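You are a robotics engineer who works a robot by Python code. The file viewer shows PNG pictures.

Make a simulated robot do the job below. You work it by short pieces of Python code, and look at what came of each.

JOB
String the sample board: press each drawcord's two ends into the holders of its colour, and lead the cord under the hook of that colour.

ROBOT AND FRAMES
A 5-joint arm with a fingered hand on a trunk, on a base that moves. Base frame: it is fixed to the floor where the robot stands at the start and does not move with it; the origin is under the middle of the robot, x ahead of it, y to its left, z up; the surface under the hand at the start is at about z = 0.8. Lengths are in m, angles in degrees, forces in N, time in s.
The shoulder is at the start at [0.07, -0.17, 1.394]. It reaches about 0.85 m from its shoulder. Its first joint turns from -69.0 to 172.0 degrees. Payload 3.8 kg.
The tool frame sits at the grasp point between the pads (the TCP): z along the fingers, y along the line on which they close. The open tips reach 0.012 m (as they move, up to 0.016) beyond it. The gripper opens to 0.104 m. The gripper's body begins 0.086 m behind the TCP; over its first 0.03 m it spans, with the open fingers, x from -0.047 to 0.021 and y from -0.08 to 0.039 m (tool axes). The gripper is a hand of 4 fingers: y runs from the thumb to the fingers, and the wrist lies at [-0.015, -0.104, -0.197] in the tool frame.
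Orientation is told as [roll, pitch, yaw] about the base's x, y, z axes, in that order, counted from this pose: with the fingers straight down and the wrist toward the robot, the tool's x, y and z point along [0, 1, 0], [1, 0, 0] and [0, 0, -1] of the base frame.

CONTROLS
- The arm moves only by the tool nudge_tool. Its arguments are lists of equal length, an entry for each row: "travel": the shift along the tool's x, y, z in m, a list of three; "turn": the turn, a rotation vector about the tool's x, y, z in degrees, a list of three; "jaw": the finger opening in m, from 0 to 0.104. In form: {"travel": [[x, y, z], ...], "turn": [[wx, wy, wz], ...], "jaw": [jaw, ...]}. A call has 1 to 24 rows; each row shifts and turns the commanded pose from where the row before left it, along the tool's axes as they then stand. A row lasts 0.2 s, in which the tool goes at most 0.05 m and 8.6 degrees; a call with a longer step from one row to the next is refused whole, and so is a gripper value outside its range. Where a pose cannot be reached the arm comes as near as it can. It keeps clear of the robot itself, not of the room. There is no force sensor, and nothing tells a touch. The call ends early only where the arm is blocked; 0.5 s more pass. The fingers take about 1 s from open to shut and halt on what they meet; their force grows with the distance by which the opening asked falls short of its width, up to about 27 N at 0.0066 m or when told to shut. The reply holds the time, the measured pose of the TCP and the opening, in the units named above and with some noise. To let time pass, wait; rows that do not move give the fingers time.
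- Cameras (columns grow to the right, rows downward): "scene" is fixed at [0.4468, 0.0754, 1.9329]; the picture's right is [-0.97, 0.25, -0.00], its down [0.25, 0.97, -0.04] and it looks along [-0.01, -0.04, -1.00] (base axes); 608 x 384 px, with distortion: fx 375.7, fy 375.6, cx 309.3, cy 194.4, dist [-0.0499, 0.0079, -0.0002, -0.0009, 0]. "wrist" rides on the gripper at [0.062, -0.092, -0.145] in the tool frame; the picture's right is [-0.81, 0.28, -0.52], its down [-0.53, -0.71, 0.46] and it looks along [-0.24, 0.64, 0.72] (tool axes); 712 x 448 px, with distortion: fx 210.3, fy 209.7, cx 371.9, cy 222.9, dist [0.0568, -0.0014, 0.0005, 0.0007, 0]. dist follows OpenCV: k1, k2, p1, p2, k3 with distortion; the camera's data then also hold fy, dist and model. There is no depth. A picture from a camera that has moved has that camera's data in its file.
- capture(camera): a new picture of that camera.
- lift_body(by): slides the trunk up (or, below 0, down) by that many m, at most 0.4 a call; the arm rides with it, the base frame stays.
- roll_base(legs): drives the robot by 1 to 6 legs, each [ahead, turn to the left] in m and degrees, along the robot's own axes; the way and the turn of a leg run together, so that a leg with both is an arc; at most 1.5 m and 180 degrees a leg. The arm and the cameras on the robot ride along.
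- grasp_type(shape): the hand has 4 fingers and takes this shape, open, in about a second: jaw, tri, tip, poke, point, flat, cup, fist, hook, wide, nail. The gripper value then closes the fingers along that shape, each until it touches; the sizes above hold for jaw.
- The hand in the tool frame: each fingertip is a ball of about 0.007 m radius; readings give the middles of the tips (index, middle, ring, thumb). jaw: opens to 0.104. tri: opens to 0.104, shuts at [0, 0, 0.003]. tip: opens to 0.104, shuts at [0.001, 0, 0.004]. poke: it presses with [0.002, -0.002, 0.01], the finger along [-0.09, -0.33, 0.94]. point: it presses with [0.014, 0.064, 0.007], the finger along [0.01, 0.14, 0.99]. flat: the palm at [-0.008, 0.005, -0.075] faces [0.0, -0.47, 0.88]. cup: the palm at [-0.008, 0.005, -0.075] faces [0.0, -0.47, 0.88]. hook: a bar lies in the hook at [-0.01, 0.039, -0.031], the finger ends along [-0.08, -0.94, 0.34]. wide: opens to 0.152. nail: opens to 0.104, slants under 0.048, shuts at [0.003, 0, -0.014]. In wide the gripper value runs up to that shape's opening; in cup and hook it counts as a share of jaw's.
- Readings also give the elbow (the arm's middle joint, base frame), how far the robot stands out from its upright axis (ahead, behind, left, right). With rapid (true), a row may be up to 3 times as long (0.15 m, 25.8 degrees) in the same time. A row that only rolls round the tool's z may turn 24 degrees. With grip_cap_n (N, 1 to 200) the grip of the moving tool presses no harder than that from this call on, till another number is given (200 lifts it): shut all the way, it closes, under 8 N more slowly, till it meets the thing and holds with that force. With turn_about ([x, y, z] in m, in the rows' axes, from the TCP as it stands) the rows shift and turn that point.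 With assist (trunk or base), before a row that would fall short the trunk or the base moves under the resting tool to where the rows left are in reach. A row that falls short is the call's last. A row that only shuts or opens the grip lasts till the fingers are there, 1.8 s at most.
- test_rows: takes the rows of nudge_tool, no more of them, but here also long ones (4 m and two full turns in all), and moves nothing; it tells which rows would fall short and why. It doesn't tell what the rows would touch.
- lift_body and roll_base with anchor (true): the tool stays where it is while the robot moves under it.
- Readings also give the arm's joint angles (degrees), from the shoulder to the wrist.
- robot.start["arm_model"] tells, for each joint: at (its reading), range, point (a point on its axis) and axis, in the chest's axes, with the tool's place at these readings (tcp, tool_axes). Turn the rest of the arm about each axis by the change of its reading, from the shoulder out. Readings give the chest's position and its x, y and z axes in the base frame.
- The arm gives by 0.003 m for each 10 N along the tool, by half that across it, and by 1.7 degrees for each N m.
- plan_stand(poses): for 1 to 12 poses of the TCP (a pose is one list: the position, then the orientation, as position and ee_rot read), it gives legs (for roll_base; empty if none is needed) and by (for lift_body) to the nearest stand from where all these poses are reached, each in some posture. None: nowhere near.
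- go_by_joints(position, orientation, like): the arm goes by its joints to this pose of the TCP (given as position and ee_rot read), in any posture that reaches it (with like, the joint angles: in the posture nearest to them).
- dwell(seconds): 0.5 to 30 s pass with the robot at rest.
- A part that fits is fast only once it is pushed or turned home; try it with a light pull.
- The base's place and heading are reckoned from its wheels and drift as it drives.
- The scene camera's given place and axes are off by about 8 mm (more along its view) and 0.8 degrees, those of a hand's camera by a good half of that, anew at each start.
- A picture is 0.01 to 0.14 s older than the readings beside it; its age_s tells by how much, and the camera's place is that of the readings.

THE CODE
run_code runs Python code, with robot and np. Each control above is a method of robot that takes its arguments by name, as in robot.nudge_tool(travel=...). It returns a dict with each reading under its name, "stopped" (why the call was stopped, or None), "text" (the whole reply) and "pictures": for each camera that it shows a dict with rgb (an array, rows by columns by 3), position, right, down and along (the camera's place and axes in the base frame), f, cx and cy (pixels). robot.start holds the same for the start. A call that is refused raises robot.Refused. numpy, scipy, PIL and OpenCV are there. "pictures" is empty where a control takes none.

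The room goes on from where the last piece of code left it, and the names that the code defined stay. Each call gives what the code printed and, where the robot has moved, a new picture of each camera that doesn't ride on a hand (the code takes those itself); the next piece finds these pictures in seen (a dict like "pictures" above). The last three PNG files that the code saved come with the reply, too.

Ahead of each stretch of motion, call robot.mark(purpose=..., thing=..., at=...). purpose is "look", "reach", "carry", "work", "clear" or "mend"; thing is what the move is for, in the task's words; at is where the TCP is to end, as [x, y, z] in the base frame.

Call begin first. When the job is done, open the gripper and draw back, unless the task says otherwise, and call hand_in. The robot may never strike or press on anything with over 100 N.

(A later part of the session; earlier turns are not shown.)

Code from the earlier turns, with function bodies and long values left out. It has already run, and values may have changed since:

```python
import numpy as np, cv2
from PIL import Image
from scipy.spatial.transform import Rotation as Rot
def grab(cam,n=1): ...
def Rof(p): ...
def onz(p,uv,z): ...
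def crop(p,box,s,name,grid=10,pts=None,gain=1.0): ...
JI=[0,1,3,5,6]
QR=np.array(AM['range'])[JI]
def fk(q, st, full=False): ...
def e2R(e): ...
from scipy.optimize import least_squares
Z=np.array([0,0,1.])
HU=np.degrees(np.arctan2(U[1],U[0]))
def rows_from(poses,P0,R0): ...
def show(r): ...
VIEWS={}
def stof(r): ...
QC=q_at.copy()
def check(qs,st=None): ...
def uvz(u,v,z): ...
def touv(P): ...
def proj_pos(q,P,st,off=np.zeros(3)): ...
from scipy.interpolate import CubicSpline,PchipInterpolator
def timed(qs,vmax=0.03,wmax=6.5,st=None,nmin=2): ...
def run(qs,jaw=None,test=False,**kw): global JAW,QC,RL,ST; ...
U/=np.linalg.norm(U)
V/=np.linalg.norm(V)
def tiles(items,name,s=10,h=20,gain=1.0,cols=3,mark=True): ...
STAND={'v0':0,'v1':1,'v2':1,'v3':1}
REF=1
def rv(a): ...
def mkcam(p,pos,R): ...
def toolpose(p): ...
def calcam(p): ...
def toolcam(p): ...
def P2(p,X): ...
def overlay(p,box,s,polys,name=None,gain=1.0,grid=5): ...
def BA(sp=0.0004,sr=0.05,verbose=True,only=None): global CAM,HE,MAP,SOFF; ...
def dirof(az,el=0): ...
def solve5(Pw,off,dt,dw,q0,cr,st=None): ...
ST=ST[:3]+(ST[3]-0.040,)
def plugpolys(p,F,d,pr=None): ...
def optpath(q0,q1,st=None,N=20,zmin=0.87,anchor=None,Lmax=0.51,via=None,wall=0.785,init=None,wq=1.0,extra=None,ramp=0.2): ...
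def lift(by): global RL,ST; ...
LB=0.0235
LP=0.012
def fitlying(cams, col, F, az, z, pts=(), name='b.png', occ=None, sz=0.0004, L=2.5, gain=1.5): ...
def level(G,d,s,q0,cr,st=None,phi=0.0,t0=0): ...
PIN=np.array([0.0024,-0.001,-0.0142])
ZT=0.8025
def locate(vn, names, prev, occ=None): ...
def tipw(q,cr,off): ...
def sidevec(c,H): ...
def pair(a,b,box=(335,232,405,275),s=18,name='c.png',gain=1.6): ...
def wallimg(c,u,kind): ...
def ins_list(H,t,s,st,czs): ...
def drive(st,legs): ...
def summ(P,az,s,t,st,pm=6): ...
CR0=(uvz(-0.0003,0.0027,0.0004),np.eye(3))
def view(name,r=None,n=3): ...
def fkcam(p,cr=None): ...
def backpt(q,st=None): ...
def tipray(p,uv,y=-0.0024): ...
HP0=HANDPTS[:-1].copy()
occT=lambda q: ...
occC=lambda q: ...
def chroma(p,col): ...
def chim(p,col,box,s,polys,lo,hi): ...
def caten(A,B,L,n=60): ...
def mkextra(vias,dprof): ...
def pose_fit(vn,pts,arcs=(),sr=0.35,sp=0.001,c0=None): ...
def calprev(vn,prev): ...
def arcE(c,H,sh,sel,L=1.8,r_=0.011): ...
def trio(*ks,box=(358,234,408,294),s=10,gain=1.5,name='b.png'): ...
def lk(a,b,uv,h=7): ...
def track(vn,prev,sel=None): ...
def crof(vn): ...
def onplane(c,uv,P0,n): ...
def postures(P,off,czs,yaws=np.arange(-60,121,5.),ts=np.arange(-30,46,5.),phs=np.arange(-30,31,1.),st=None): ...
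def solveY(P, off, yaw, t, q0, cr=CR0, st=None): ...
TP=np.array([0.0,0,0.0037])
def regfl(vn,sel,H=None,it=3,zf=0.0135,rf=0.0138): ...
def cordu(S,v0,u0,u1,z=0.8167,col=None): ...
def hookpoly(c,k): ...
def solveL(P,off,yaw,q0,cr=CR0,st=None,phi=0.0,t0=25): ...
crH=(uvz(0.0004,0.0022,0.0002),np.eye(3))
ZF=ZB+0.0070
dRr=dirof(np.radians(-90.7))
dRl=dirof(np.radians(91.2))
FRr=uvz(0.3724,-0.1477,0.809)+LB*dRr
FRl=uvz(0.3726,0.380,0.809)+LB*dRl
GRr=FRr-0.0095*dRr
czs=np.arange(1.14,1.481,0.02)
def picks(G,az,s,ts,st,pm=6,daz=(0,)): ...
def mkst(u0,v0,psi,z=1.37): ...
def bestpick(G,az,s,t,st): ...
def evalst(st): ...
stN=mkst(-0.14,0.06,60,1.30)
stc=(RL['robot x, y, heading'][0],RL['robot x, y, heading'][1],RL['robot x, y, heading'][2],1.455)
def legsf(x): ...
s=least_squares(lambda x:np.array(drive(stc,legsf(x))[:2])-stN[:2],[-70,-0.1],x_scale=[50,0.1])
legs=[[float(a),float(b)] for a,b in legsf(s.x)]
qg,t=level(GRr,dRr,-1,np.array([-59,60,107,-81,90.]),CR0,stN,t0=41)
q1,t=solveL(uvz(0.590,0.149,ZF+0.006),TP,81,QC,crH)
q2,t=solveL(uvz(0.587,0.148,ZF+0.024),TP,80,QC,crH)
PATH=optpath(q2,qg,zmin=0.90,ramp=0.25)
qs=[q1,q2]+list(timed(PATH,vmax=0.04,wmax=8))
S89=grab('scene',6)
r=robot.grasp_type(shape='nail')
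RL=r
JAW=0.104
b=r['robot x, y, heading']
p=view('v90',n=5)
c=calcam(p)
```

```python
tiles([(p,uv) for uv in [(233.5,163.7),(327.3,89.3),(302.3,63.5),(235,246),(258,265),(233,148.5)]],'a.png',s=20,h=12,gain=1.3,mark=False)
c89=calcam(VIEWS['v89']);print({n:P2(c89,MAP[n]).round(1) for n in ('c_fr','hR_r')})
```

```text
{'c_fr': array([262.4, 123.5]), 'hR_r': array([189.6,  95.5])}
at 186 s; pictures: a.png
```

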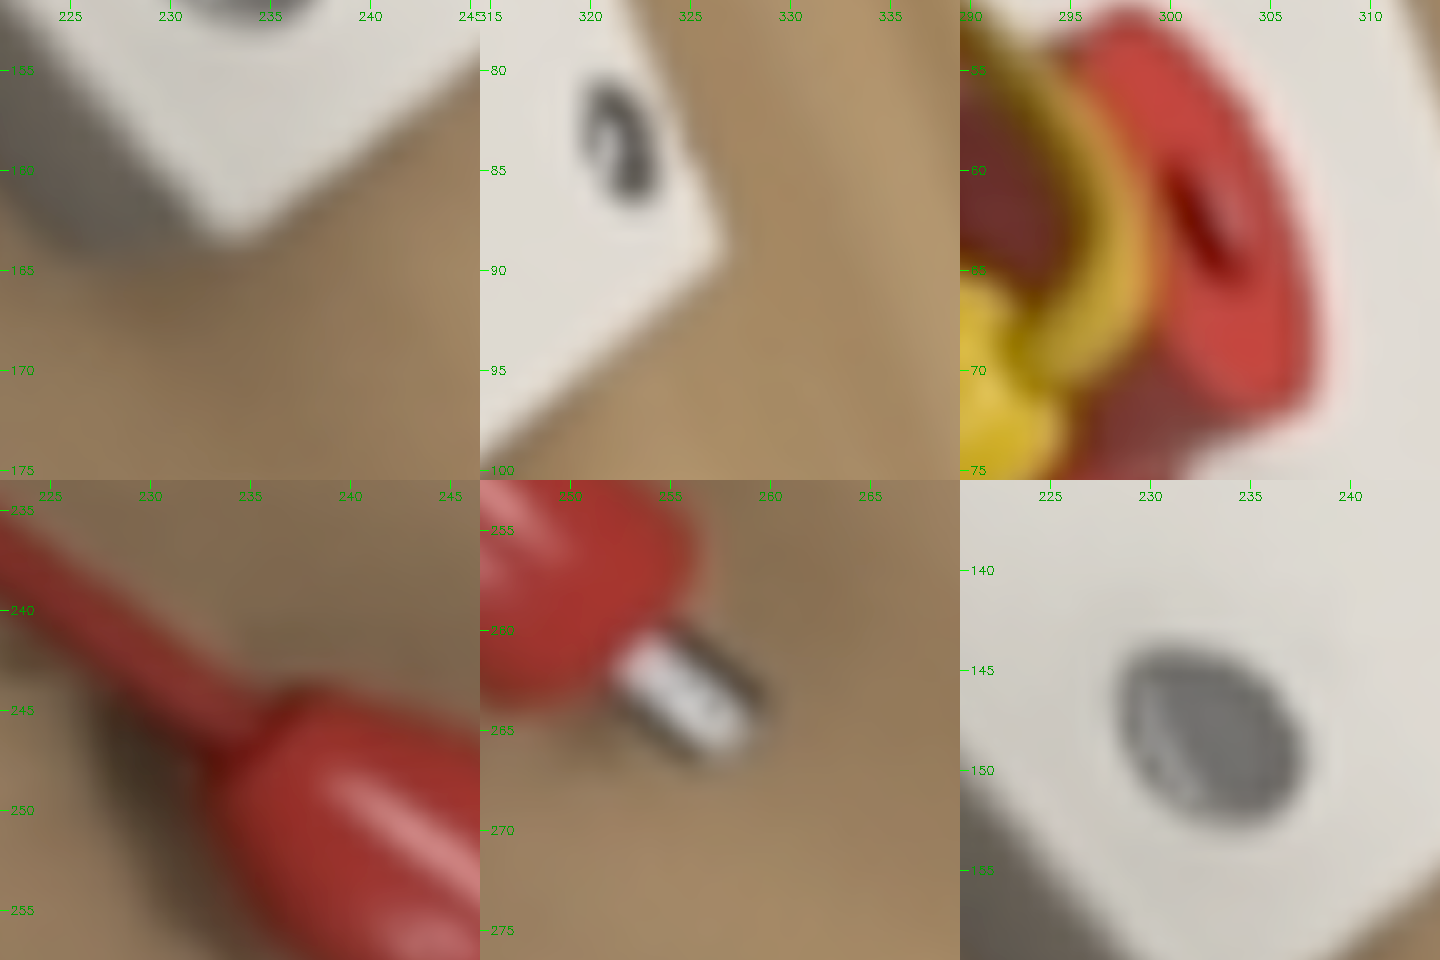

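```python
pts=[(MAP['c_nr'],(233.2,164.2),0.6),(MAP['c_fr'],(327.3,89.2),0.5),(MAP['hR_r'],(302.1,62.7),0.3),(FRr-LB*dRr,(235.0,246.2),0.8),(FRr+0.011*dRr,(257.4,264.2),0.8)]
def odocam(c,x):
    B=rv([0,0,x[2]]);piv=np.array([-0.118,0.0864,0]);return mkcam(c,B@(c['position']-piv)+piv+[x[0],x[1],0],B@Rof(c))
c0=calcam(VIEWS['v90'])
def f(x):
    c=odocam(c0,x);c=mkcam(c,c['position']+x[6:9],Rof(c)@rv(x[3:6]))
    return np.r_[np.concatenate([(P2(c,X)-uv)/s for X,uv,s in pts]),x[3:6]/np.radians(0.15),x[6:9]/0.0007,x[:3]/[0.02,0.02,0.03]]
s=least_squares(f,np.zeros(9),x_scale=0.001);x=s.x;print(x[:2]*1000,np.degrees(x[2]),np.degrees(x[3:6]),x[6:]*1000,s.fun[:10].round(1));print(np.sqrt(np.diag(np.linalg.inv(s.jac.T@s.jac)))[:3])
ODO=x[:3].copy()
def odo(P):B=rv([0,0,ODO[2]]);piv=np.array([-0.118,0.0864,0]);return B@(np.asarray(P)-piv)+piv+[ODO[0],ODO[1],0]
print('hand moved by',1000*touv(odo(RL['position'])-RL['position']))
st_raw=(-0.1193-0.0011+0.0,0.0884-0.0024,46.24)
print('old stand: ST',ST,'chest read (0.0416,0.0418), CR0',CR0[0])
```

```text
[4.1554 1.1487] -0.651792483971111 [-0.0176 -0.1125 -0.0172] [ 0.0051  0.0014 -0.7022] [ 0.9  1.7 -0.3 -0.1 -0.2  0.  -1.3 -2.  -0.4 -0.3]
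[0.0014 0.0021 0.0035]
hand moved by [ 1.0928 -3.6936  0.    ]
old stand: ST (0.0406, 0.0391, np.float64(45.08507462953572), 1.455) chest read (0.0416,0.0418), CR0 [0.0004 0.0027 0.0004]
at 186 s; pictures: none, as the robot has not moved
```

```python
BO=rv([0,0,ODO[2]])
def odop(p):
    q=dict(p);q['position']=odo(p['position'])
    for k in ('right','down','along'):q[k]=BO@np.array(p[k])
    return q
def view(name,r=None,n=3):
    r=r or RL;p=odop(grab('wrist',n));p['P']=odo(r['position']);p['R']=BO@e2R(r['ee_rot']);p['r']=r;p['q']=QC.copy();p['st']=ST;VIEWS[name]=p;STAND[name]=REF;return p
def run(qs,jaw=None,test=False,**kw):
    global QC,JAW,RL
    n=len(qs)
    js=[JAW]*n if jaw is None else list(np.linspace(JAW,jaw,n+1)[1:]) if np.isscalar(jaw) else list(jaw)
    js=[float(j) for j in js];assert len(js)==n
    tr,tu=rows_from([fk(q,ST) for q in qs],*fk(QC,ST))
    if test:return robot.test_rows(travel=tr[:24],turn=tu[:24],jaw=js[:24])['text'].split('\n')[0]
    for I in np.array_split(np.arange(n),int(np.ceil(n/24))):
        a,b=I[0],I[-1]+1
        r=robot.nudge_tool(travel=tr[a:b],turn=tu[a:b],jaw=js[a:b],**kw);RL=r;QC=np.array(qs[b-1]);JAW=js[b-1]
        if r['stopped']:print('STOPPED',r['text']);break
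    show(r);qm=np.array(r['joint angles'])[JI]
    print('  dq',(qm-QC).round(1),'dP uvz mm',(1000*touv(odo(r['position'])-fk(QC,ST)[0])).round(1),'dR',np.degrees(Rot.from_matrix(BO@e2R(r['ee_rot'])@fk(QC,ST)[1].T).as_rotvec()).round(1))
    return r
o=odo([-0.1193,0.0884,0]);ST=(o[0],o[1],46.24+np.degrees(ODO[2]),1.455)
print(ST,1000*touv(odo(RL['position'])-fk(QC,ST)[0]),np.degrees(Rot.from_matrix(BO@e2R(RL['ee_rot'])@fk(QC,ST)[1].T).as_rotvec()))
CR0=(np.zeros(3),np.eye(3))
p=view('v90',n=4);c=calcam(p)
F1,az1=fitlying([c],'R',FRr,np.radians(-90.7),ZT+0.006,pts=[(c,'tip',np.array([257.4,264.2]))]);print(touv(FRr))
dR_=dirof(az1);G=F1-0.0098*dR_;G[2]=0.8100
for cz in (1.27,1.28,1.29,1.30,1.31):
    st=ST[:3]+(cz,);q,t=level(G,dR_,-1,QC,CR0,st,t0=41);print(cz,q.round(1),round(t,1))
for x in ins_list(MAP['hR_r'],41,-1,ST,czs):print(x)
```

```text
(np.float64(-0.11512175791569819), np.float64(0.08956337098717766), np.float64(45.58820751602889), 1.455) [ 0.6868 -2.9384  0.4329] [-0.0196  0.2124  0.0601]
plug F [ 0.3728 -0.1731  0.8085] az -90.3 rms 0.15 [48]
[ 0.3721 -0.1712  0.809 ]
1.27 [-58.1  60.2 111.7 -92.7  85.1] 49.0
1.28 [-59.3  60.4 110.8 -88.5  88.2] 45.5
1.29 [-61.2  61.2 110.  -83.3  92.6] 41.2
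1.3 [-66.6  65.  109.3 -74.1 103.3] 33.6
1.31 [-64.7  62.9 107.5 -72.3 101.2] 32.7
(1.14, 27, [-44.0, 79.0, 33.0, 69.0, 133.0], [0.54, -0.141, 0.97])
(1.16, 25, [-37.0, 75.0, 32.0, 67.0, 132.0], [0.537, -0.139, 0.97])
(1.18, 21, [-40.0, 74.0, 36.0, 61.0, 133.0], [0.531, -0.135, 0.97])
(1.2, 19, [-34.0, 71.0, 34.0, 60.0, 131.0], [0.528, -0.132, 0.97])
(1.22, 15, [-34.0, 69.0, 36.0, 55.0, 131.0], [0.522, -0.127, 0.97])
(1.24, -63, [-52.0, 78.0, 93.0, -62.0, -162.0], [0.501, 0.007, 0.97])
(1.24, 11, [-33.0, 66.0, 37.0, 50.0, 131.0], [0.517, -0.122, 0.97])
(1.26, 7, [-32.0, 64.0, 38.0, 45.0, 131.0], [0.512, -0.116, 0.97])
(1.28, 3, [-30.0, 61.0, 38.0, 41.0, 130.0], [0.507, -0.11, 0.97])
(1.3, -1, [-27.0, 58.0, 38.0, 37.0, 129.0], [0.503, -0.104, 0.97])
(1.32, -5, [-24.0, 55.0, 36.0, 34.0, 128.0], [0.499, -0.098, 0.97])
(1.34, -9, [-20.0, 53.0, 33.0, 32.0, 126.0], [0.496, -0.091, 0.97])
(1.36, -13, [-16.0, 50.0, 29.0, 31.0, 124.0], [0.493, -0.084, 0.97])
at 188 s; pictures: b.png
```

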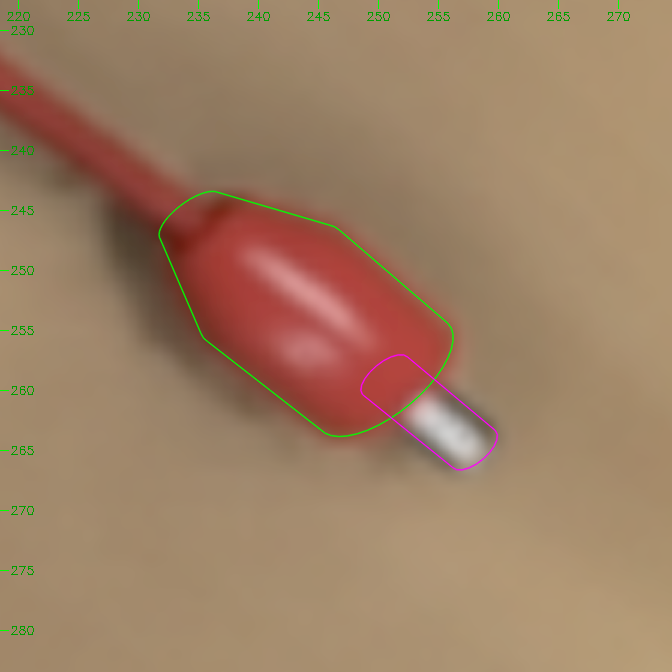

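```python
HANDPTS=HP0
cr=(uvz(0.0007,-0.002,0.0004),np.eye(3));stp=ST[:3]+(1.288,)
qg,ph=solveY(G,PIN,np.degrees(az1)+90,42,QC,cr,stp);print(qg,ph)
robot.mark(purpose='reach',thing='red drawcord, right end',at=fk(qg,stp)[0].tolist())
run([QC+(qg-QC)*f for f in (0.3,0.7,1,1)],jaw=[0.07,0.04,0.025,0.025])
lift(1.288+0.03-ST[3]);p=view('v91',n=5);c=calcam(p)
F2,az2=fitlying([c],'R',F1,az1,ZT+0.006)
P,R=toolpose(p);print('pinch-F',1000*touv(P+R@PIN-F2),1000*touv(p['P']-fk(QC,ST)[0]),1000*touv(P-fk(QC,ST)[0]))
```

```text
[-60.519   60.8106 110.3055 -84.5276  91.3706] -0.0939388203086334
t 188.9 pos [0.319, -0.2607, 0.9674] rot [-42.0, 0.2, -13.8] w 0.0347 stopped None
  q [-60.8, 61.0, 0.0, 109.9, 0.0, -83.8, 91.4] base [-0.118, 0.0864, 46.2] chest [-0.1193, 0.0883, 1.4562] [0.6916, 0.7223, 0.0] tips [0.0014, 0.0209, -0.0135] [0.0014, -0.0239, -0.0159]
  dq [-0.3  0.2 -0.4  0.7  0. ] dP uvz mm [ 2.4 -3.1 -0.3] dR [0.  0.1 0.4]
t 190.9 pos [0.3173, -0.26, 0.8307] rot [-42.0, 0.5, -14.0] w 0.024 stopped None
  q [-60.4, 60.5, 0.0, 109.6, 0.0, -83.7, 90.8] base [-0.118, 0.0864, 46.2] chest [-0.1205, 0.0876, 1.321] [0.6916, 0.7223, 0.0002] tips [0.0031, 0.0196, -0.0143] [0.0018, -0.0203, -0.0149]
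plug F [ 0.3728 -0.1732  0.8087] az -88.7 rms 0.2 [49]
pinch-F [-1.6398  9.1605 30.9222] [ 0.5981 -2.8307  0.0484] [-0.9946 -2.7001 -0.0113]
at 191 s; pictures: scene, b.png
```

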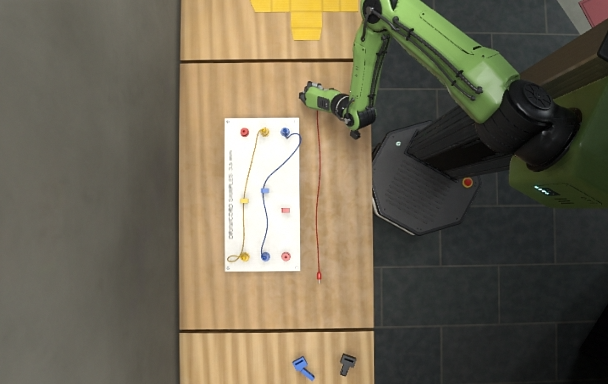

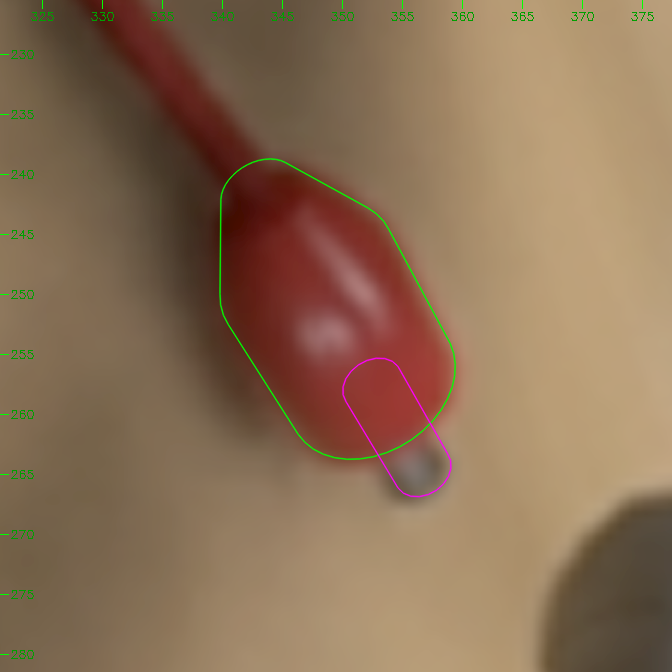

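```python
A=tipw(QC,cr,PIN);q1,ph=solveY(A+0.0011*U+0.0010*V,PIN,0,42,QC,cr)
run([q1]);lift(-0.0298);p=view('v92',n=5)
run([QC],jaw=0.0,grip_cap_n=8);view('v93',n=5)
box=(358,232,402,280);tc=toolcam(p)
P,R=toolpose(p);dR_=dirof(np.radians(-90));Ft=R.T@(F2-P);dt=R.T@dR_;print(Ft*1000,dt,touv(P+R@PIN))
pp=plugpolys(tc,Ft,dt)
Image.fromarray(np.vstack([np.hstack([overlay(VIEWS[k],box,15,pp,gain=2.0),chim(VIEWS[k],'R',box,15,pp,0.4,0.65)]) for k in ('v92','v93')])).save('a.png')
```

```text
t 191.4 pos [0.3202, -0.2585, 0.8298] rot [-42.0, 0.5, -14.0] w 0.024 stopped None
  q [-59.9, 60.4, 0.0, 109.5, 0.0, -83.8, 90.4] base [-0.118, 0.0864, 46.2] chest [-0.1202, 0.0875, 1.321] [0.6915, 0.7223, 0.0] tips [0.0031, 0.0196, -0.0143] [0.0018, -0.0203, -0.0149]
  dq [ 0.5 -0.5 -0.8  0.6 -0.7] dP uvz mm [ 1.9 -1.7 -0.9] dR [ 0.1  0.3 -0.1]
t 192.5 pos [0.3198, -0.2595, 0.801] rot [-42.1, 0.3, -13.9] w 0.024 stopped None
  q [-60.2, 60.7, 0.0, 109.7, 0.0, -83.9, 90.8] base [-0.118, 0.0864, 46.2] chest [-0.1185, 0.0883, 1.2907] [0.6916, 0.7223, 0.0001] tips [0.0031, 0.0196, -0.0143] [0.0018, -0.0203, -0.0149]
t 194.0 pos [0.3199, -0.2584, 0.7998] rot [-42.1, 0.4, -13.9] w 0.0096 stopped None
  q [-60.0, 60.5, 0.0, 109.5, 0.0, -83.8, 90.6] base [-0.118, 0.0864, 46.2] chest [-0.1184, 0.0882, 1.2907] [0.6916, 0.7223, 0.0] tips [0.0031, 0.0108, -0.0132] [0.0027, -0.0136, -0.0144]
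  dq [ 0.4 -0.4 -0.8  0.6 -0.5] dP uvz mm [ 1.6 -1.7 -1.1] dR [-0.   0.2  0. ]
[-4.9676 -3.0017 -6.0685] [-0.7434  0.0001  0.6688] [ 0.3748 -0.1623  0.8098]
at 194 s; pictures: scene, a.png
```

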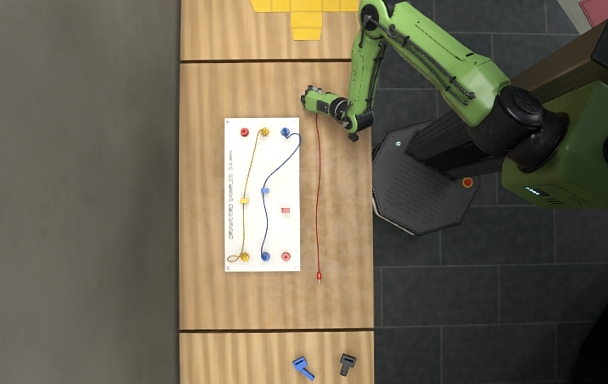

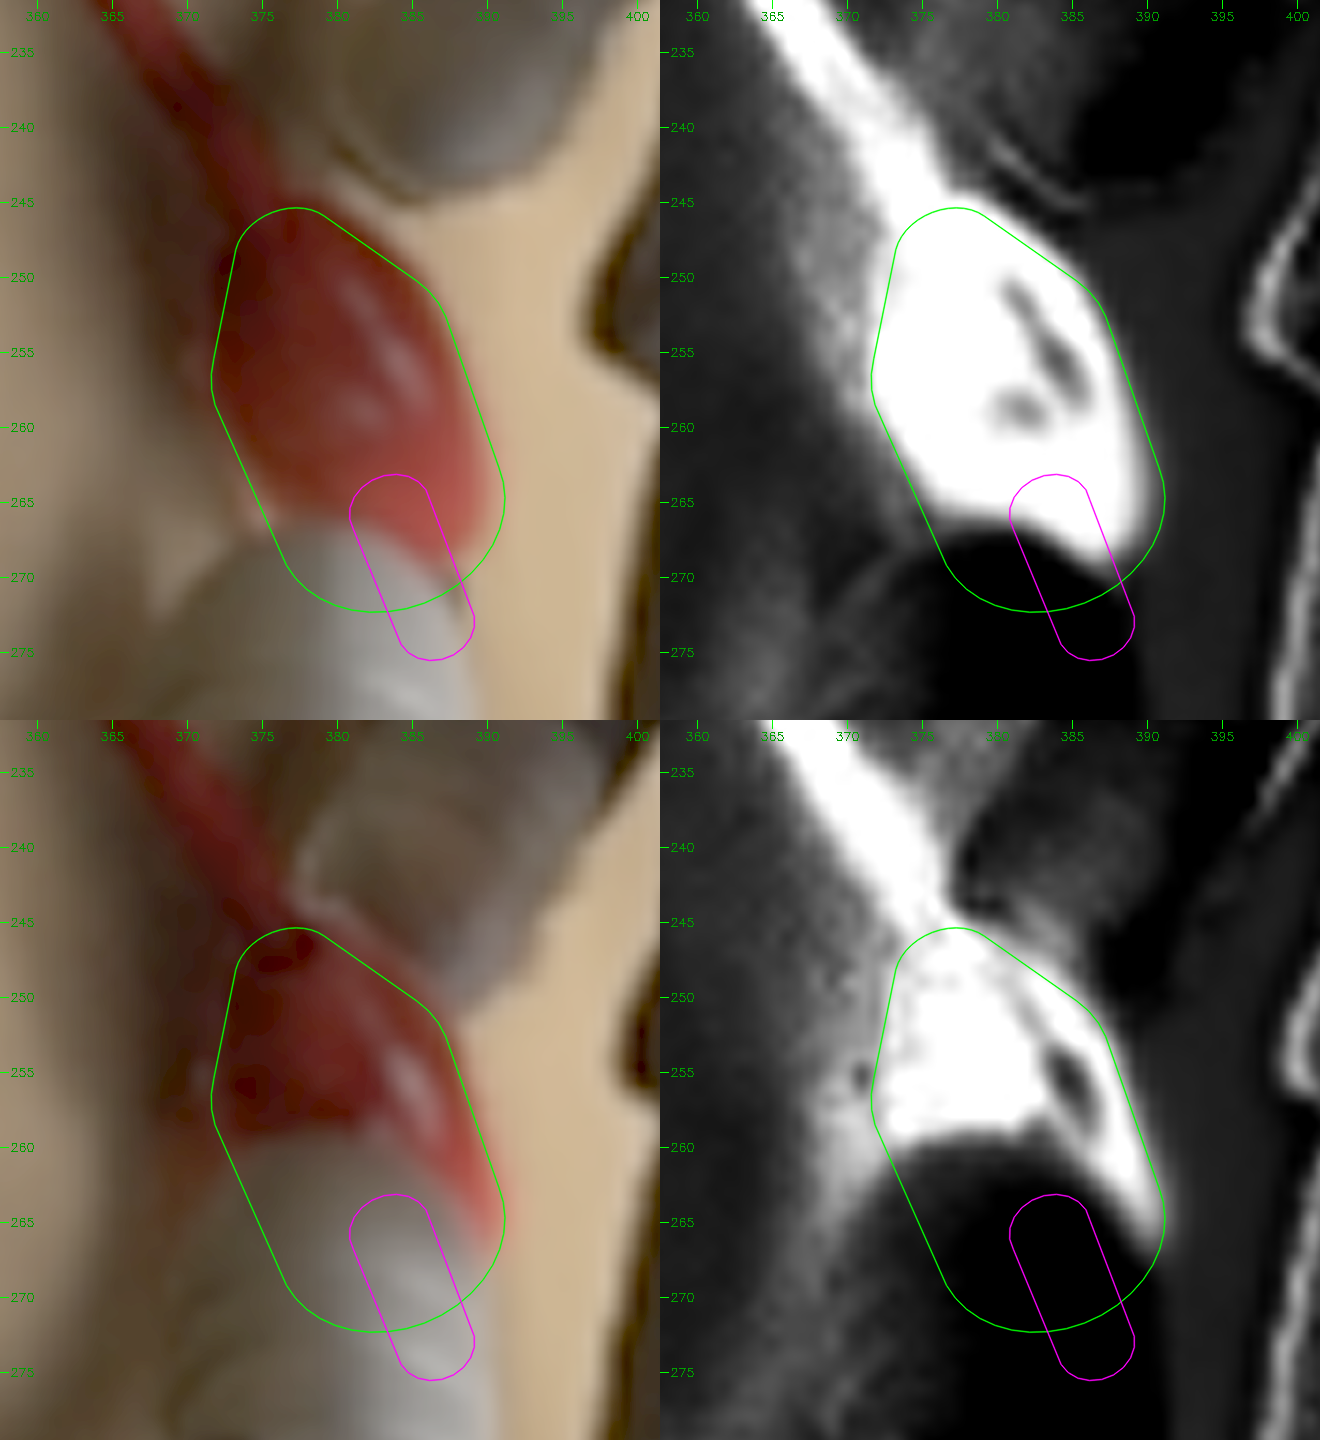

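```python
uvc=P2(tc,Ft-0.0095*dt)+[0.3,-0.6];C1=tipray(VIEWS['v93'],uvc,-0.0012)
dh=dt.copy();dh[1]=-0.015;dh/=np.linalg.norm(dh);Fh=C1+0.0095*dh;tip=Fh+LP*dh;BK=Fh-LB*dh;print(C1*1000,tip*1000)
Hh=MAP['hR_r'];ANC=FRl-LB*dRl;HANDPTS=np.vstack([HP0,tip]);CR0=(uvz(0.0005,-0.001,0),np.eye(3))
qh=solve5(Hh+0.014*Z,tip,dh,-Z,np.array([-30,61,38,41,130.]),CR0);print(qh,np.degrees(np.arctan2(fk(qh,ST)[1][:,1]@V,fk(qh,ST)[1][:,1]@U)))
ex=mkextra([(0.05,(0.374,-0.143,0.825),[300,100,200]),(0.2,(0.39,-0.085,0.91),[150,100,150]),(0.45,(0.45,-0.015,0.985),[60,100,150]),(0.65,(0.53,-0.005,0.98),[60,100,100]),(0.85,(0.585,-0.028,0.92),[150,150,150])],[(0,0,0.535),(0.2,0,0.49),(1,0,0.49)])
PATH=optpath(QC,qh,zmin=0.87,ramp=0.2,extra=ex)
qs=timed(PATH,vmax=0.03,wmax=7.5)
bp=np.array([backpt(q) for q in qs]);dd=np.array([touv(fk(q,ST)[1]@dh) for q in qs])
print(np.c_[qs.round(0),touv(bp).round(3),check(qs)[:,3:5].round(3),np.linalg.norm(bp-ANC,axis=1).round(3),dd.round(2)]);print(run(qs[:24],test=True))
```

```text
[  1.1752  -1.2    -10.7143] [-14.8067  -1.5225   3.6637]
[-28.9832  63.5115  35.1312  48.4682 127.785 ] 9.177955106511153
[[ -61.      62.     112.     -87.      90.       0.374   -0.143    0.819    0.429    0.815    0.523    0.02    -1.       0.03 ]
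 [ -61.      65.     116.     -92.      87.       0.377   -0.13     0.838    0.43     0.836    0.511    0.07    -0.99     0.09 ]
 [ -61.      68.     120.     -97.      84.       0.381   -0.115    0.861    0.433    0.86     0.498    0.13    -0.98     0.15 ]
 [ -61.      72.     123.    -102.      82.       0.387   -0.099    0.884    0.437    0.884    0.486    0.19    -0.96     0.21 ]
 [ -61.      75.     126.    -105.      80.       0.395   -0.084    0.906    0.444    0.905    0.475    0.25    -0.93     0.27 ]
 [ -61.      79.     128.    -108.      79.       0.408   -0.069    0.925    0.453    0.921    0.465    0.29    -0.9      0.32 ]
 [ -60.      83.     128.    -110.      77.       0.423   -0.054    0.943    0.466    0.929    0.457    0.33    -0.87     0.37 ]
 [ -60.      87.     127.    -110.      76.       0.441   -0.04     0.958    0.482    0.936    0.451    0.36    -0.84     0.41 ]
 [ -59.      90.     125.    -110.      76.       0.463   -0.026    0.97     0.502    0.939    0.446    0.37    -0.82     0.44 ]
 [ -59.      93.     122.    -106.      76.       0.489   -0.015    0.975    0.526    0.94     0.444    0.39    -0.8      0.46 ]
 [ -59.      94.     117.    -101.      76.       0.516   -0.007    0.972    0.551    0.937    0.444    0.42    -0.79     0.45 ]
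 [ -59.      96.     112.     -93.      78.       0.542   -0.002    0.962    0.576    0.932    0.445    0.46    -0.78     0.42 ]
 [ -59.      96.     107.     -84.      79.       0.565    0.002    0.95     0.6      0.929    0.447    0.5     -0.78     0.37 ]
 [ -59.      96.     102.     -75.      80.       0.584    0.004    0.936    0.618    0.927    0.449    0.54    -0.78     0.31 ]
 [ -59.      96.      98.     -66.      82.       0.598    0.005    0.923    0.632    0.919    0.452    0.58    -0.78     0.24 ]
 [ -59.      96.      94.     -57.      84.       0.609    0.006    0.912    0.643    0.908    0.454    0.62    -0.77     0.16 ]
 [ -59.      96.      90.     -49.      85.       0.618    0.006    0.901    0.652    0.898    0.457    0.64    -0.77     0.07 ]
 [ -59.      95.      86.     -40.      87.       0.625    0.005    0.893    0.661    0.889    0.46     0.65    -0.76    -0.02 ]
 [ -58.      94.      82.     -31.      90.       0.63     0.004    0.887    0.671    0.881    0.462    0.65    -0.75    -0.12 ]
 [ -57.      93.      78.     -22.      92.       0.632    0.001    0.883    0.679    0.874    0.465    0.64    -0.74    -0.23 ]
 [ -56.      91.      74.     -13.      95.       0.633   -0.002    0.88     0.685    0.868    0.468    0.61    -0.72    -0.34 ]
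 [ -55.      89.      69.      -4.      98.       0.632   -0.005    0.88     0.689    0.864    0.47     0.57    -0.69    -0.45 ]
 [ -53.      87.      66.       3.     101.       0.63    -0.01     0.881    0.69     0.861    0.473    0.51    -0.65    -0.56 ]
 [ -50.      84.      62.      10.     104.       0.627   -0.014    0.882    0.69     0.859    0.475    0.45    -0.61    -0.65 ]
 [ -48.      82.      59.      16.     107.       0.624   -0.019    0.884    0.688    0.857    0.477    0.39    -0.55    -0.74 ]
 [ -45.      79.      56.      22.     110.       0.621   -0.023    0.884    0.685    0.855    0.479    0.32    -0.49    -0.81 ]
 [ -42.      76.      52.      27.     113.       0.617   -0.027    0.885    0.68     0.854    0.481    0.26    -0.41    -0.87 ]
 [ -39.      73.      49.      32.     116.       0.612   -0.032    0.884    0.674    0.852    0.483    0.19    -0.33    -0.93 ]
 [ -36.      70.      45.      37.     120.       0.607   -0.037    0.884    0.667    0.849    0.484    0.13    -0.23    -0.96 ]
 [ -33.      67.      41.      42.     123.       0.602   -0.041    0.882    0.659    0.847    0.485    0.07    -0.14    -0.99 ]
 [ -30.      65.      37.      46.     126.       0.598   -0.045    0.881    0.654    0.845    0.486    0.02    -0.05    -1.   ]
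 [ -29.      64.      35.      48.     128.       0.595   -0.047    0.88     0.652    0.844    0.487    0.       0.      -1.   ]]
every row is in reach
at 194 s; pictures: scene
```

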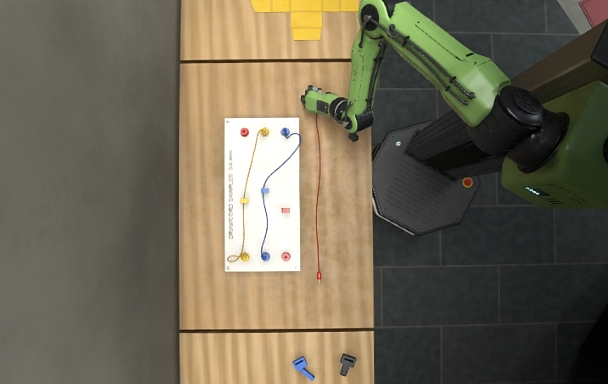

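```python
import inspect
from PIL import Image
p=grab('scene',3)
Image.fromarray(np.clip(p['rgb'],0,255).astype(np.uint8)).resize((1520,960),Image.LANCZOS).save('s.png')
Image.fromarray(np.clip(VIEWS['v93']['rgb'],0,255).astype(np.uint8)).resize((1424,896),Image.LANCZOS).save('w.png')
np.set_printoptions(linewidth=200,suppress=True)
print(QR)
C=check(qs)
for q,c in zip(qs,C):
    b=backpt(q);pp,R=fk(q,ST)
    print(q.round(0),touv(b).round(3),round(np.linalg.norm(b-ANC),3),c[3:].round(3),touv(R@dh).round(2))
print(touv(ANC),touv(backpt(QC)),touv(fk(QC,ST)[1]@dh))
print(len(HANDPTS),HANDPTS.round(3))
```

```text
[[ -66.  170.]
 [ -23.  147.]
 [   2.  144.]
 [-115.  115.]
 [-172.  172.]]
[-61.  62. 112. -87.  90.] [ 0.374 -0.143  0.819] 0.523 [0.429 0.815 0.247 1.185 0.268 0.965] [ 0.02 -1.    0.03]
[-61.  65. 116. -92.  87.] [ 0.377 -0.13   0.838] 0.511 [0.43  0.836 0.259 1.192 0.264 0.979] [ 0.07 -0.99  0.09]
[-61.  68. 120. -97.  84.] [ 0.381 -0.115  0.861] 0.498 [0.433 0.86  0.273 1.201 0.261 0.995] [ 0.13 -0.98  0.15]
[ -61.   72.  123. -102.   82.] [ 0.387 -0.099  0.884] 0.486 [0.437 0.884 0.287 1.21  0.258 1.009] [ 0.19 -0.96  0.21]
[ -61.   75.  126. -105.   80.] [ 0.395 -0.084  0.906] 0.475 [0.444 0.905 0.302 1.221 0.257 1.023] [ 0.25 -0.93  0.27]
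[ -61.   79.  128. -108.   79.] [ 0.408 -0.069  0.925] 0.465 [0.453 0.921 0.316 1.231 0.26  1.033] [ 0.29 -0.9   0.32]
[ -60.   83.  128. -110.   77.] [ 0.423 -0.054  0.943] 0.457 [0.466 0.929 0.329 1.242 0.266 1.042] [ 0.33 -0.87  0.37]
[ -60.   87.  127. -110.   76.] [ 0.441 -0.04   0.958] 0.451 [0.482 0.936 0.34  1.253 0.276 1.047] [ 0.36 -0.84  0.41]
[ -59.   90.  125. -110.   76.] [ 0.463 -0.026  0.97 ] 0.446 [0.502 0.939 0.349 1.262 0.291 1.05 ] [ 0.37 -0.82  0.44]
[ -59.   93.  122. -106.   76.] [ 0.489 -0.015  0.975] 0.444 [0.526 0.94  0.356 1.271 0.312 1.049] [ 0.39 -0.8   0.46]
[ -59.   94.  117. -101.   76.] [ 0.516 -0.007  0.972] 0.444 [0.551 0.937 0.36  1.277 0.336 1.046] [ 0.42 -0.79  0.45]
[-59.  96. 112. -93.  78.] [ 0.542 -0.002  0.962] 0.445 [0.576 0.932 0.363 1.28  0.361 1.042] [ 0.46 -0.78  0.42]
[-59.  96. 107. -84.  79.] [0.565 0.002 0.95 ] 0.447 [0.6   0.929 0.364 1.282 0.386 1.04 ] [ 0.5  -0.78  0.37]
[-59.  96. 102. -75.  80.] [0.584 0.004 0.936] 0.449 [0.618 0.927 0.364 1.283 0.408 1.038] [ 0.54 -0.78  0.31]
[-59.  96.  98. -66.  82.] [0.598 0.005 0.923] 0.452 [0.632 0.919 0.364 1.282 0.427 1.037] [ 0.58 -0.78  0.24]
[-59.  96.  94. -57.  84.] [0.609 0.006 0.912] 0.454 [0.643 0.908 0.364 1.282 0.446 1.037] [ 0.62 -0.77  0.16]
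[-59.  96.  90. -49.  85.] [0.618 0.006 0.901] 0.457 [0.652 0.898 0.363 1.28  0.463 1.039] [ 0.64 -0.77  0.07]
[-59.  95.  86. -40.  87.] [0.625 0.005 0.893] 0.46 [0.661 0.889 0.361 1.279 0.48  1.041] [ 0.65 -0.76 -0.02]
[-58.  94.  82. -31.  90.] [0.63  0.004 0.887] 0.462 [0.671 0.881 0.36  1.276 0.495 1.044] [ 0.65 -0.75 -0.12]
[-57.  93.  78. -22.  92.] [0.632 0.001 0.883] 0.465 [0.679 0.874 0.357 1.273 0.509 1.047] [ 0.64 -0.74 -0.23]
[-56.  91.  74. -13.  95.] [ 0.633 -0.002  0.88 ] 0.468 [0.685 0.868 0.354 1.268 0.522 1.05 ] [ 0.61 -0.72 -0.34]
[-55.  89.  69.  -4.  98.] [ 0.632 -0.005  0.88 ] 0.47 [0.689 0.864 0.349 1.262 0.532 1.053] [ 0.57 -0.69 -0.45]
[-53.  87.  66.   3. 101.] [ 0.63  -0.01   0.881] 0.473 [0.69  0.861 0.344 1.254 0.54  1.054] [ 0.51 -0.65 -0.56]
[-50.  84.  62.  10. 104.] [ 0.627 -0.014  0.882] 0.475 [0.69  0.859 0.337 1.244 0.544 1.052] [ 0.45 -0.61 -0.65]
[-48.  82.  59.  16. 107.] [ 0.624 -0.019  0.884] 0.477 [0.688 0.857 0.33  1.233 0.545 1.048] [ 0.39 -0.55 -0.74]
[-45.  79.  56.  22. 110.] [ 0.621 -0.023  0.884] 0.479 [0.685 0.855 0.323 1.22  0.544 1.041] [ 0.32 -0.49 -0.81]
[-42.  76.  52.  27. 113.] [ 0.617 -0.027  0.885] 0.481 [0.68  0.854 0.316 1.206 0.542 1.032] [ 0.26 -0.41 -0.87]
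[-39.  73.  49.  32. 116.] [ 0.612 -0.032  0.884] 0.483 [0.674 0.852 0.309 1.192 0.538 1.022] [ 0.19 -0.33 -0.93]
[-36.  70.  45.  37. 120.] [ 0.607 -0.037  0.884] 0.484 [0.667 0.849 0.302 1.177 0.532 1.01 ] [ 0.13 -0.23 -0.96]
[-33.  67.  41.  42. 123.] [ 0.602 -0.041  0.882] 0.485 [0.659 0.847 0.295 1.161 0.525 0.996] [ 0.07 -0.14 -0.99]
[-30.  65.  37.  46. 126.] [ 0.598 -0.045  0.881] 0.486 [0.654 0.845 0.29  1.148 0.519 0.984] [ 0.02 -0.05 -1.  ]
[-29.  64.  35.  48. 128.] [ 0.595 -0.047  0.88 ] 0.487 [0.652 0.844 0.288 1.141 0.515 0.977] [ 0.  0. -1.]
[0.3726 0.38   0.809 ] [ 0.3737 -0.1505  0.808 ] [-0.015  -0.9999  0.0005]
13 [[ 0.002  0.03  -0.006]
 [ 0.016  0.055 -0.04 ]
 [ 0.     0.05  -0.07 ]
 [-0.047  0.04  -0.07 ]
 [ 0.024  0.04  -0.086]
 [ 0.024 -0.02  -0.086]
 [-0.047 -0.08  -0.116]
 [ 0.021 -0.08  -0.116]
 [ 0.012 -0.055 -0.02 ]
 [ 0.085 -0.092 -0.145]
 [ 0.002  0.    -0.006]
 [-0.038  0.024 -0.033]
 [-0.015 -0.002  0.004]]
at 194 s; pictures: s.png, w.png
```

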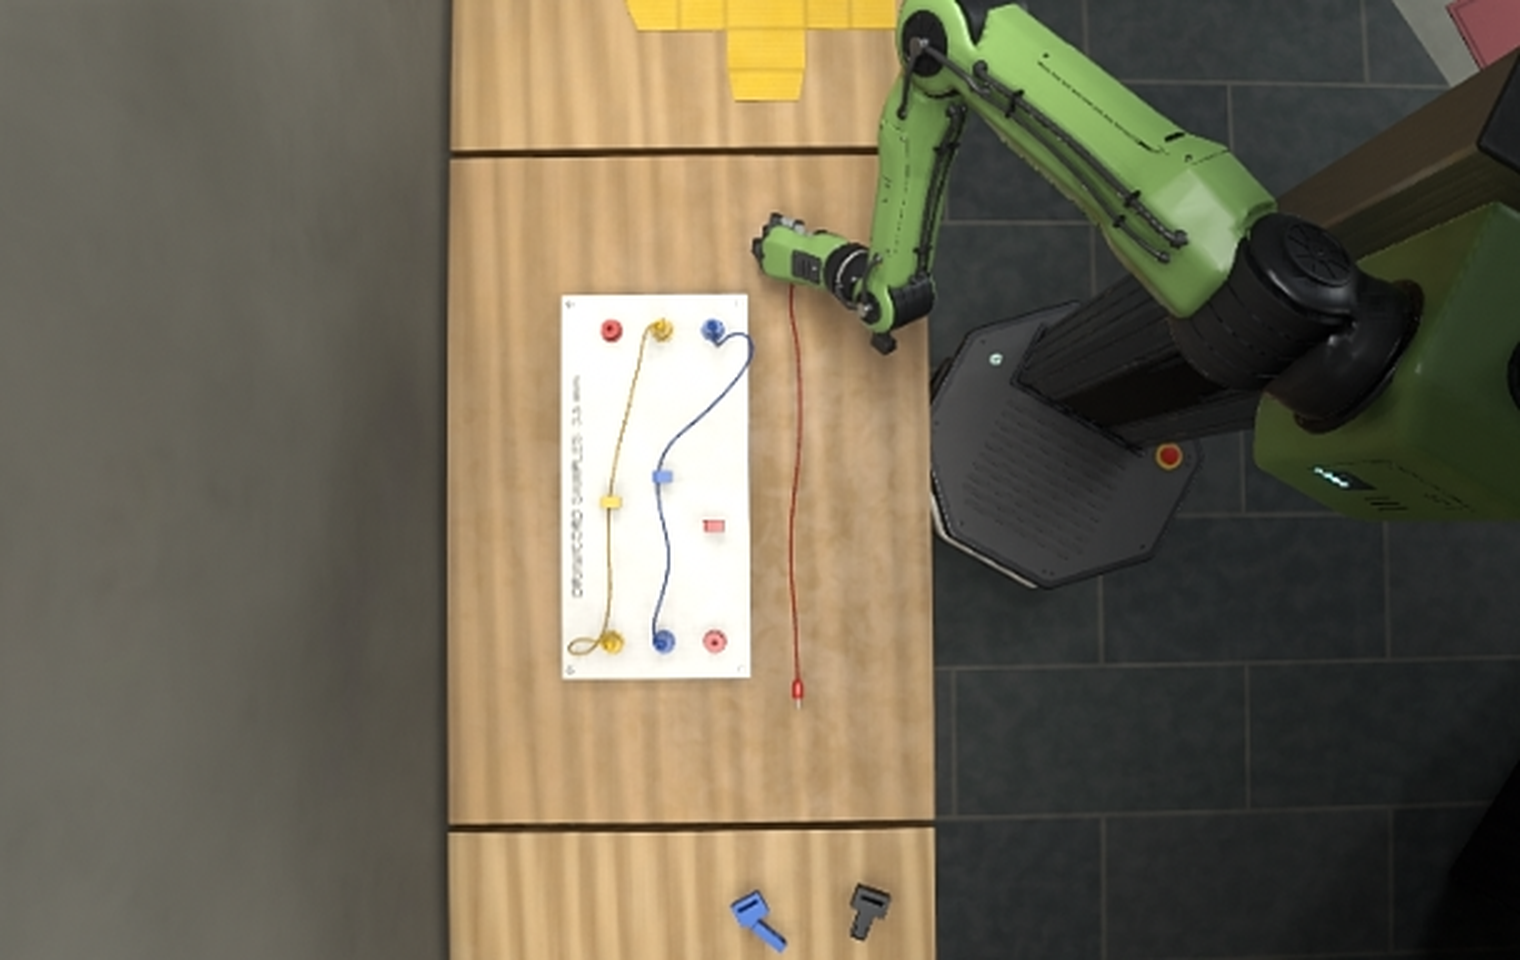

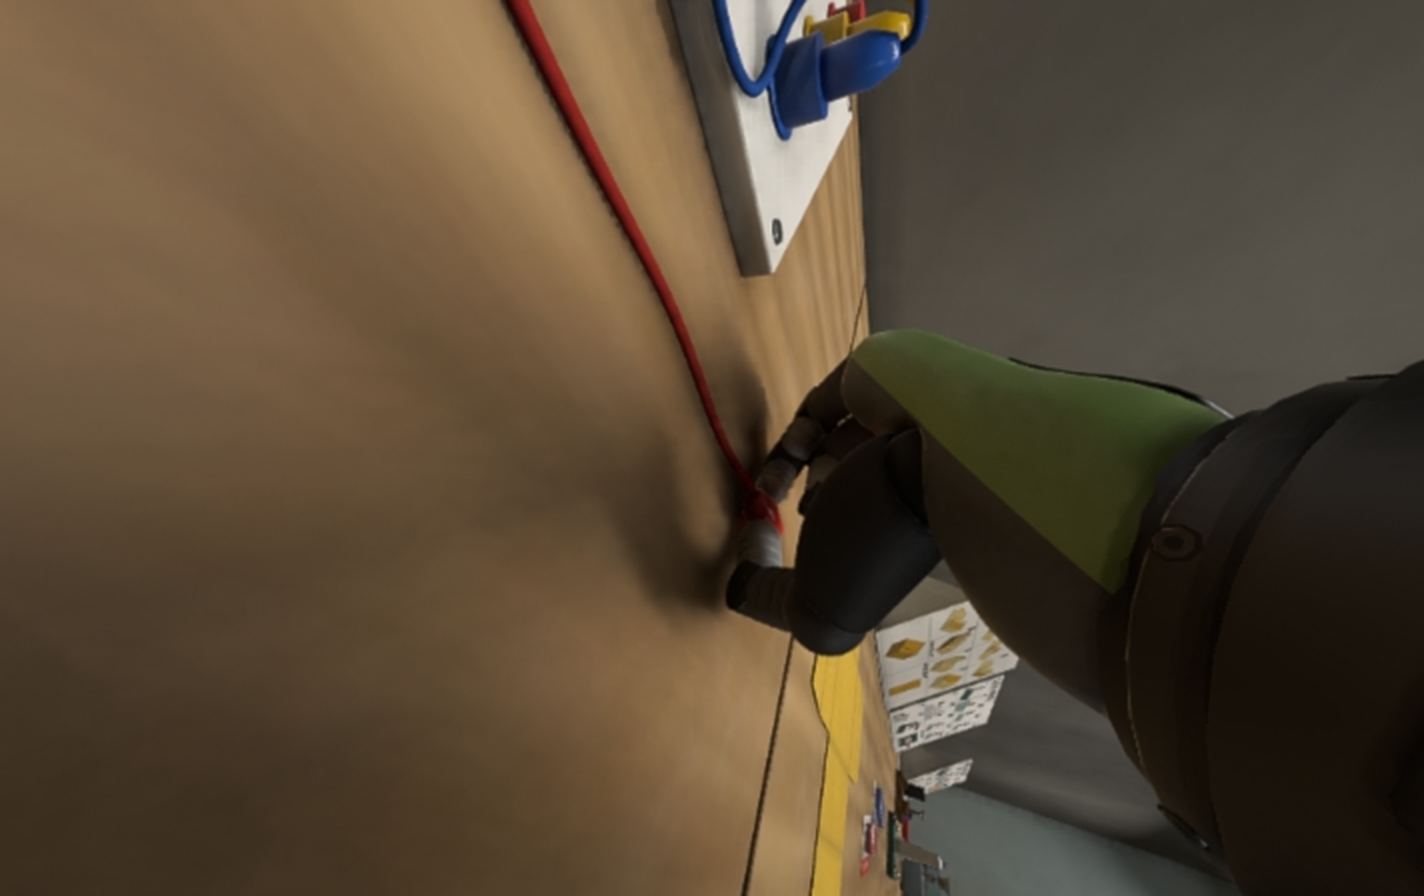

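```python
b0=touv(backpt(QC));b1=touv(backpt(qh))
W=np.array([b0,(0.378,-0.125,0.858),(0.41,-0.075,0.915),(0.47,-0.042,0.945),(0.54,-0.036,0.937),(0.583,-0.043,0.908),b1])
tt=np.r_[0,np.cumsum(np.linalg.norm(np.diff(W,axis=0),axis=1))];tt/=tt[-1]
SP=CubicSpline(tt,W);dense=np.array([uvz(*x) for x in SP(np.linspace(0,1,400))])
print('dist to anchor',np.linalg.norm(dense-ANC,axis=1)[::25].round(3))
N=20;s_=np.linspace(0,1,N+1)
init=np.array([QC]+[proj_pos(QC+(qh-QC)*s,uvz(*SP(s))-CR0[0],ST,BK) for s in s_[1:-1]]+[qh])
C=check(init)
for q,c in zip(init,C):
    b=backpt(q);pp,R=fk(q,ST)
    print(q.round(0),touv(b).round(3),round(np.linalg.norm(b-ANC),3),c[3:].round(3),touv(R@dh).round(2),touv(R[:,2]).round(2),touv(R[:,1]).round(2))
```

```text
dist to anchor [0.531 0.522 0.512 0.501 0.49  0.479 0.469 0.461 0.456 0.454 0.455 0.458 0.464 0.471 0.479 0.485]
[-60.  61. 110. -84.  91.] [ 0.374 -0.151  0.808] 0.531 [0.429 0.804 0.241 1.181 0.27  0.958] [-0.01 -1.    0.  ] [-0.   -0.67 -0.74] [ 1. -0. -0.]
[-64.  66. 114. -86.  92.] [ 0.374 -0.144  0.825] 0.524 [0.428 0.821 0.26  1.201 0.264 0.973] [ 0.07 -1.    0.03] [ 0.04 -0.69 -0.72] [ 1.    0.08 -0.02]
[-69.  72. 118. -87.  93.] [ 0.375 -0.135  0.842] 0.517 [0.427 0.838 0.284 1.223 0.259 0.987] [ 0.17 -0.98  0.08] [ 0.1  -0.72 -0.69] [ 0.98  0.18 -0.04]
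[-75.  80. 121. -88.  95.] [ 0.378 -0.126  0.857] 0.508 [0.426 0.853 0.312 1.244 0.254 1.   ] [ 0.3  -0.95  0.13] [ 0.18 -0.74 -0.65] [ 0.95  0.3  -0.08]
[-81.  89. 123. -90.  96.] [ 0.382 -0.115  0.871] 0.499 [0.425 0.867 0.341 1.258 0.248 1.009] [ 0.43 -0.88  0.21] [ 0.28 -0.77 -0.58] [ 0.9   0.42 -0.13]
[-86.  97. 125. -95.  97.] [ 0.388 -0.104  0.885] 0.49 [0.425 0.881 0.361 1.261 0.242 1.012] [ 0.53 -0.79  0.31] [ 0.39 -0.78 -0.5 ] [ 0.84  0.52 -0.16]
[-87. 100. 126. -99.  97.] [ 0.395 -0.092  0.897] 0.481 [0.43  0.895 0.368 1.262 0.24  1.015] [ 0.55 -0.75  0.36] [ 0.45 -0.77 -0.45] [ 0.82  0.55 -0.14]
[ -70.   85.  127. -102.   93.] [ 0.404 -0.081  0.909] 0.473 [0.449 0.906 0.333 1.251 0.254 1.024] [ 0.32 -0.91  0.25] [ 0.33 -0.77 -0.55] [0.93 0.36 0.05]
[-491.  134.  103. -127.   14.] [ 0.415 -0.07   0.92 ] 0.466 [0.439 0.846 0.338 1.111 0.213 0.915] [0.26 0.96 0.14] [0.77 0.42 0.48] [ 0.54 -0.04 -0.84]
[   1. -316.   74. -135.  -84.] [ 0.428 -0.061  0.929] 0.46 [0.496 0.855 0.269 1.044 0.465 0.971] [ 0.77 -0.57 -0.29] [ 0.22 -0.96  0.16] [-0.51 -0.25 -0.82]
[ -34. -299.   32.  114.  -37.] [ 0.443 -0.052  0.937] 0.456 [0.493 0.859 0.271 1.133 0.482 0.96 ] [0.33 0.62 0.71] [ 0.34  0.94 -0.04] [-0.93  0.35  0.11]
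[-119.  129. -704. -239.    4.] [ 0.459 -0.045  0.943] 0.454 [0.603 0.912 0.362 1.157 0.616 1.028] [-0.38  0.34 -0.86] [-0.38 -0.47 -0.79] [-0.91  0.02  0.42]
[-22.  60.  22.  99. 101.] [ 0.477 -0.04   0.946] 0.454 [0.561 0.91  0.283 1.118 0.498 0.96 ] [ 0.22  0.44 -0.87] [-0.39  0.79 -0.47] [0.63 0.6  0.48]
[-53.  82.  45.  74. 114.] [ 0.495 -0.037  0.946] 0.456 [0.58  0.911 0.328 1.235 0.557 1.07 ] [ 0.   -0.16 -0.99] [-0.6   0.32 -0.73] [ 0.57  0.81 -0.12]
[-67.  94.  46.  69. 119.] [ 0.513 -0.036  0.944] 0.459 [0.599 0.913 0.357 1.27  0.588 1.106] [ 0.   -0.45 -0.89] [-0.63  0.04 -0.77] [ 0.51  0.78 -0.37]
[-68.  95.  46.  65. 122.] [ 0.532 -0.036  0.94 ] 0.464 [0.617 0.909 0.361 1.273 0.593 1.111] [ 0.02 -0.5  -0.86] [-0.59  0.02 -0.8 ] [ 0.56  0.73 -0.39]
[-61.  90.  46.  59. 123.] [ 0.549 -0.037  0.933] 0.469 [0.633 0.901 0.349 1.262 0.581 1.1  ] [ 0.03 -0.44 -0.9 ] [-0.51  0.17 -0.84] [ 0.69  0.67 -0.28]
[-52.  82.  46.  54. 124.] [ 0.565 -0.039  0.924] 0.476 [0.643 0.891 0.33  1.237 0.563 1.075] [ 0.03 -0.32 -0.95] [-0.4   0.36 -0.84] [ 0.81  0.56 -0.15]
[-43.  75.  43.  51. 125.] [ 0.579 -0.042  0.912] 0.481 [0.649 0.878 0.312 1.203 0.545 1.042] [ 0.02 -0.2  -0.98] [-0.29  0.53 -0.8 ] [ 0.9   0.43 -0.05]
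[-35.  69.  39.  50. 126.] [ 0.589 -0.045  0.898] 0.485 [0.65  0.862 0.298 1.17  0.53  1.009] [ 0.01 -0.09 -1.  ] [-0.19  0.65 -0.73] [0.96 0.29 0.  ]
[-29.  64.  35.  48. 128.] [ 0.595 -0.047  0.88 ] 0.487 [0.652 0.844 0.288 1.141 0.515 0.977] [ 0.  0. -1.] [-0.11  0.74 -0.67] [0.99 0.16 0.01]
at 194 s; pictures: none, as the robot has not moved
```

```python
def mkcurve(dense,off,w=0.008,dmax=None):
    def extra(Q,P,R,s):
        B=P+R@off+CR0[0]
        A=dense[:-1];D=np.diff(dense,axis=0)
        t=np.clip(np.einsum('nkj,kj->nk',B[:,None]-A[None],D)/np.einsum('kj,kj->k',D,D),0,1)
        E=B[:,None]-(A[None]+t[...,None]*D[None]);i=np.argmin((E**2).sum(-1),1)
        return (E[np.arange(len(B)),i]/w).ravel()
    return extra
dn=dense[::7];dn=np.vstack([dn,dense[-1]])
path=optpath(QC,qh,zmin=0.885,extra=mkcurve(dn,BK,0.005),ramp=0.25)
qs=timed(path)
C=check(qs)
for q,c in zip(qs,C):
    b=backpt(q);pp,R=fk(q,ST)
    print(q.round(0),touv(b).round(3),round(np.linalg.norm(b-ANC),3),c[3:].round(3),touv(R@dh).round(2),touv(R[:,2]).round(2),touv(R[:,1]).round(2))
print(len(qs))
```

```text
code170:5: RuntimeWarning: invalid value encountered in divide
  t=np.clip(np.einsum('nkj,kj->nk',B[:,None]-A[None],D)/np.einsum('kj,kj->k',D,D),0,1)
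Traceback (most recent call last):
  File "code170", line 10, in <module>
    path=optpath(QC,qh,zmin=0.885,extra=mkcurve(dn,BK,0.005),ramp=0.25)
  File "code29", line 27, in optpath
    r_=least_squares(f,Q0[1:-1].ravel(),x_scale=10,max_nfev=80)
ValueError: Residuals are not finite in the initial point.
at 194 s; pictures: none, as the robot has not moved
```

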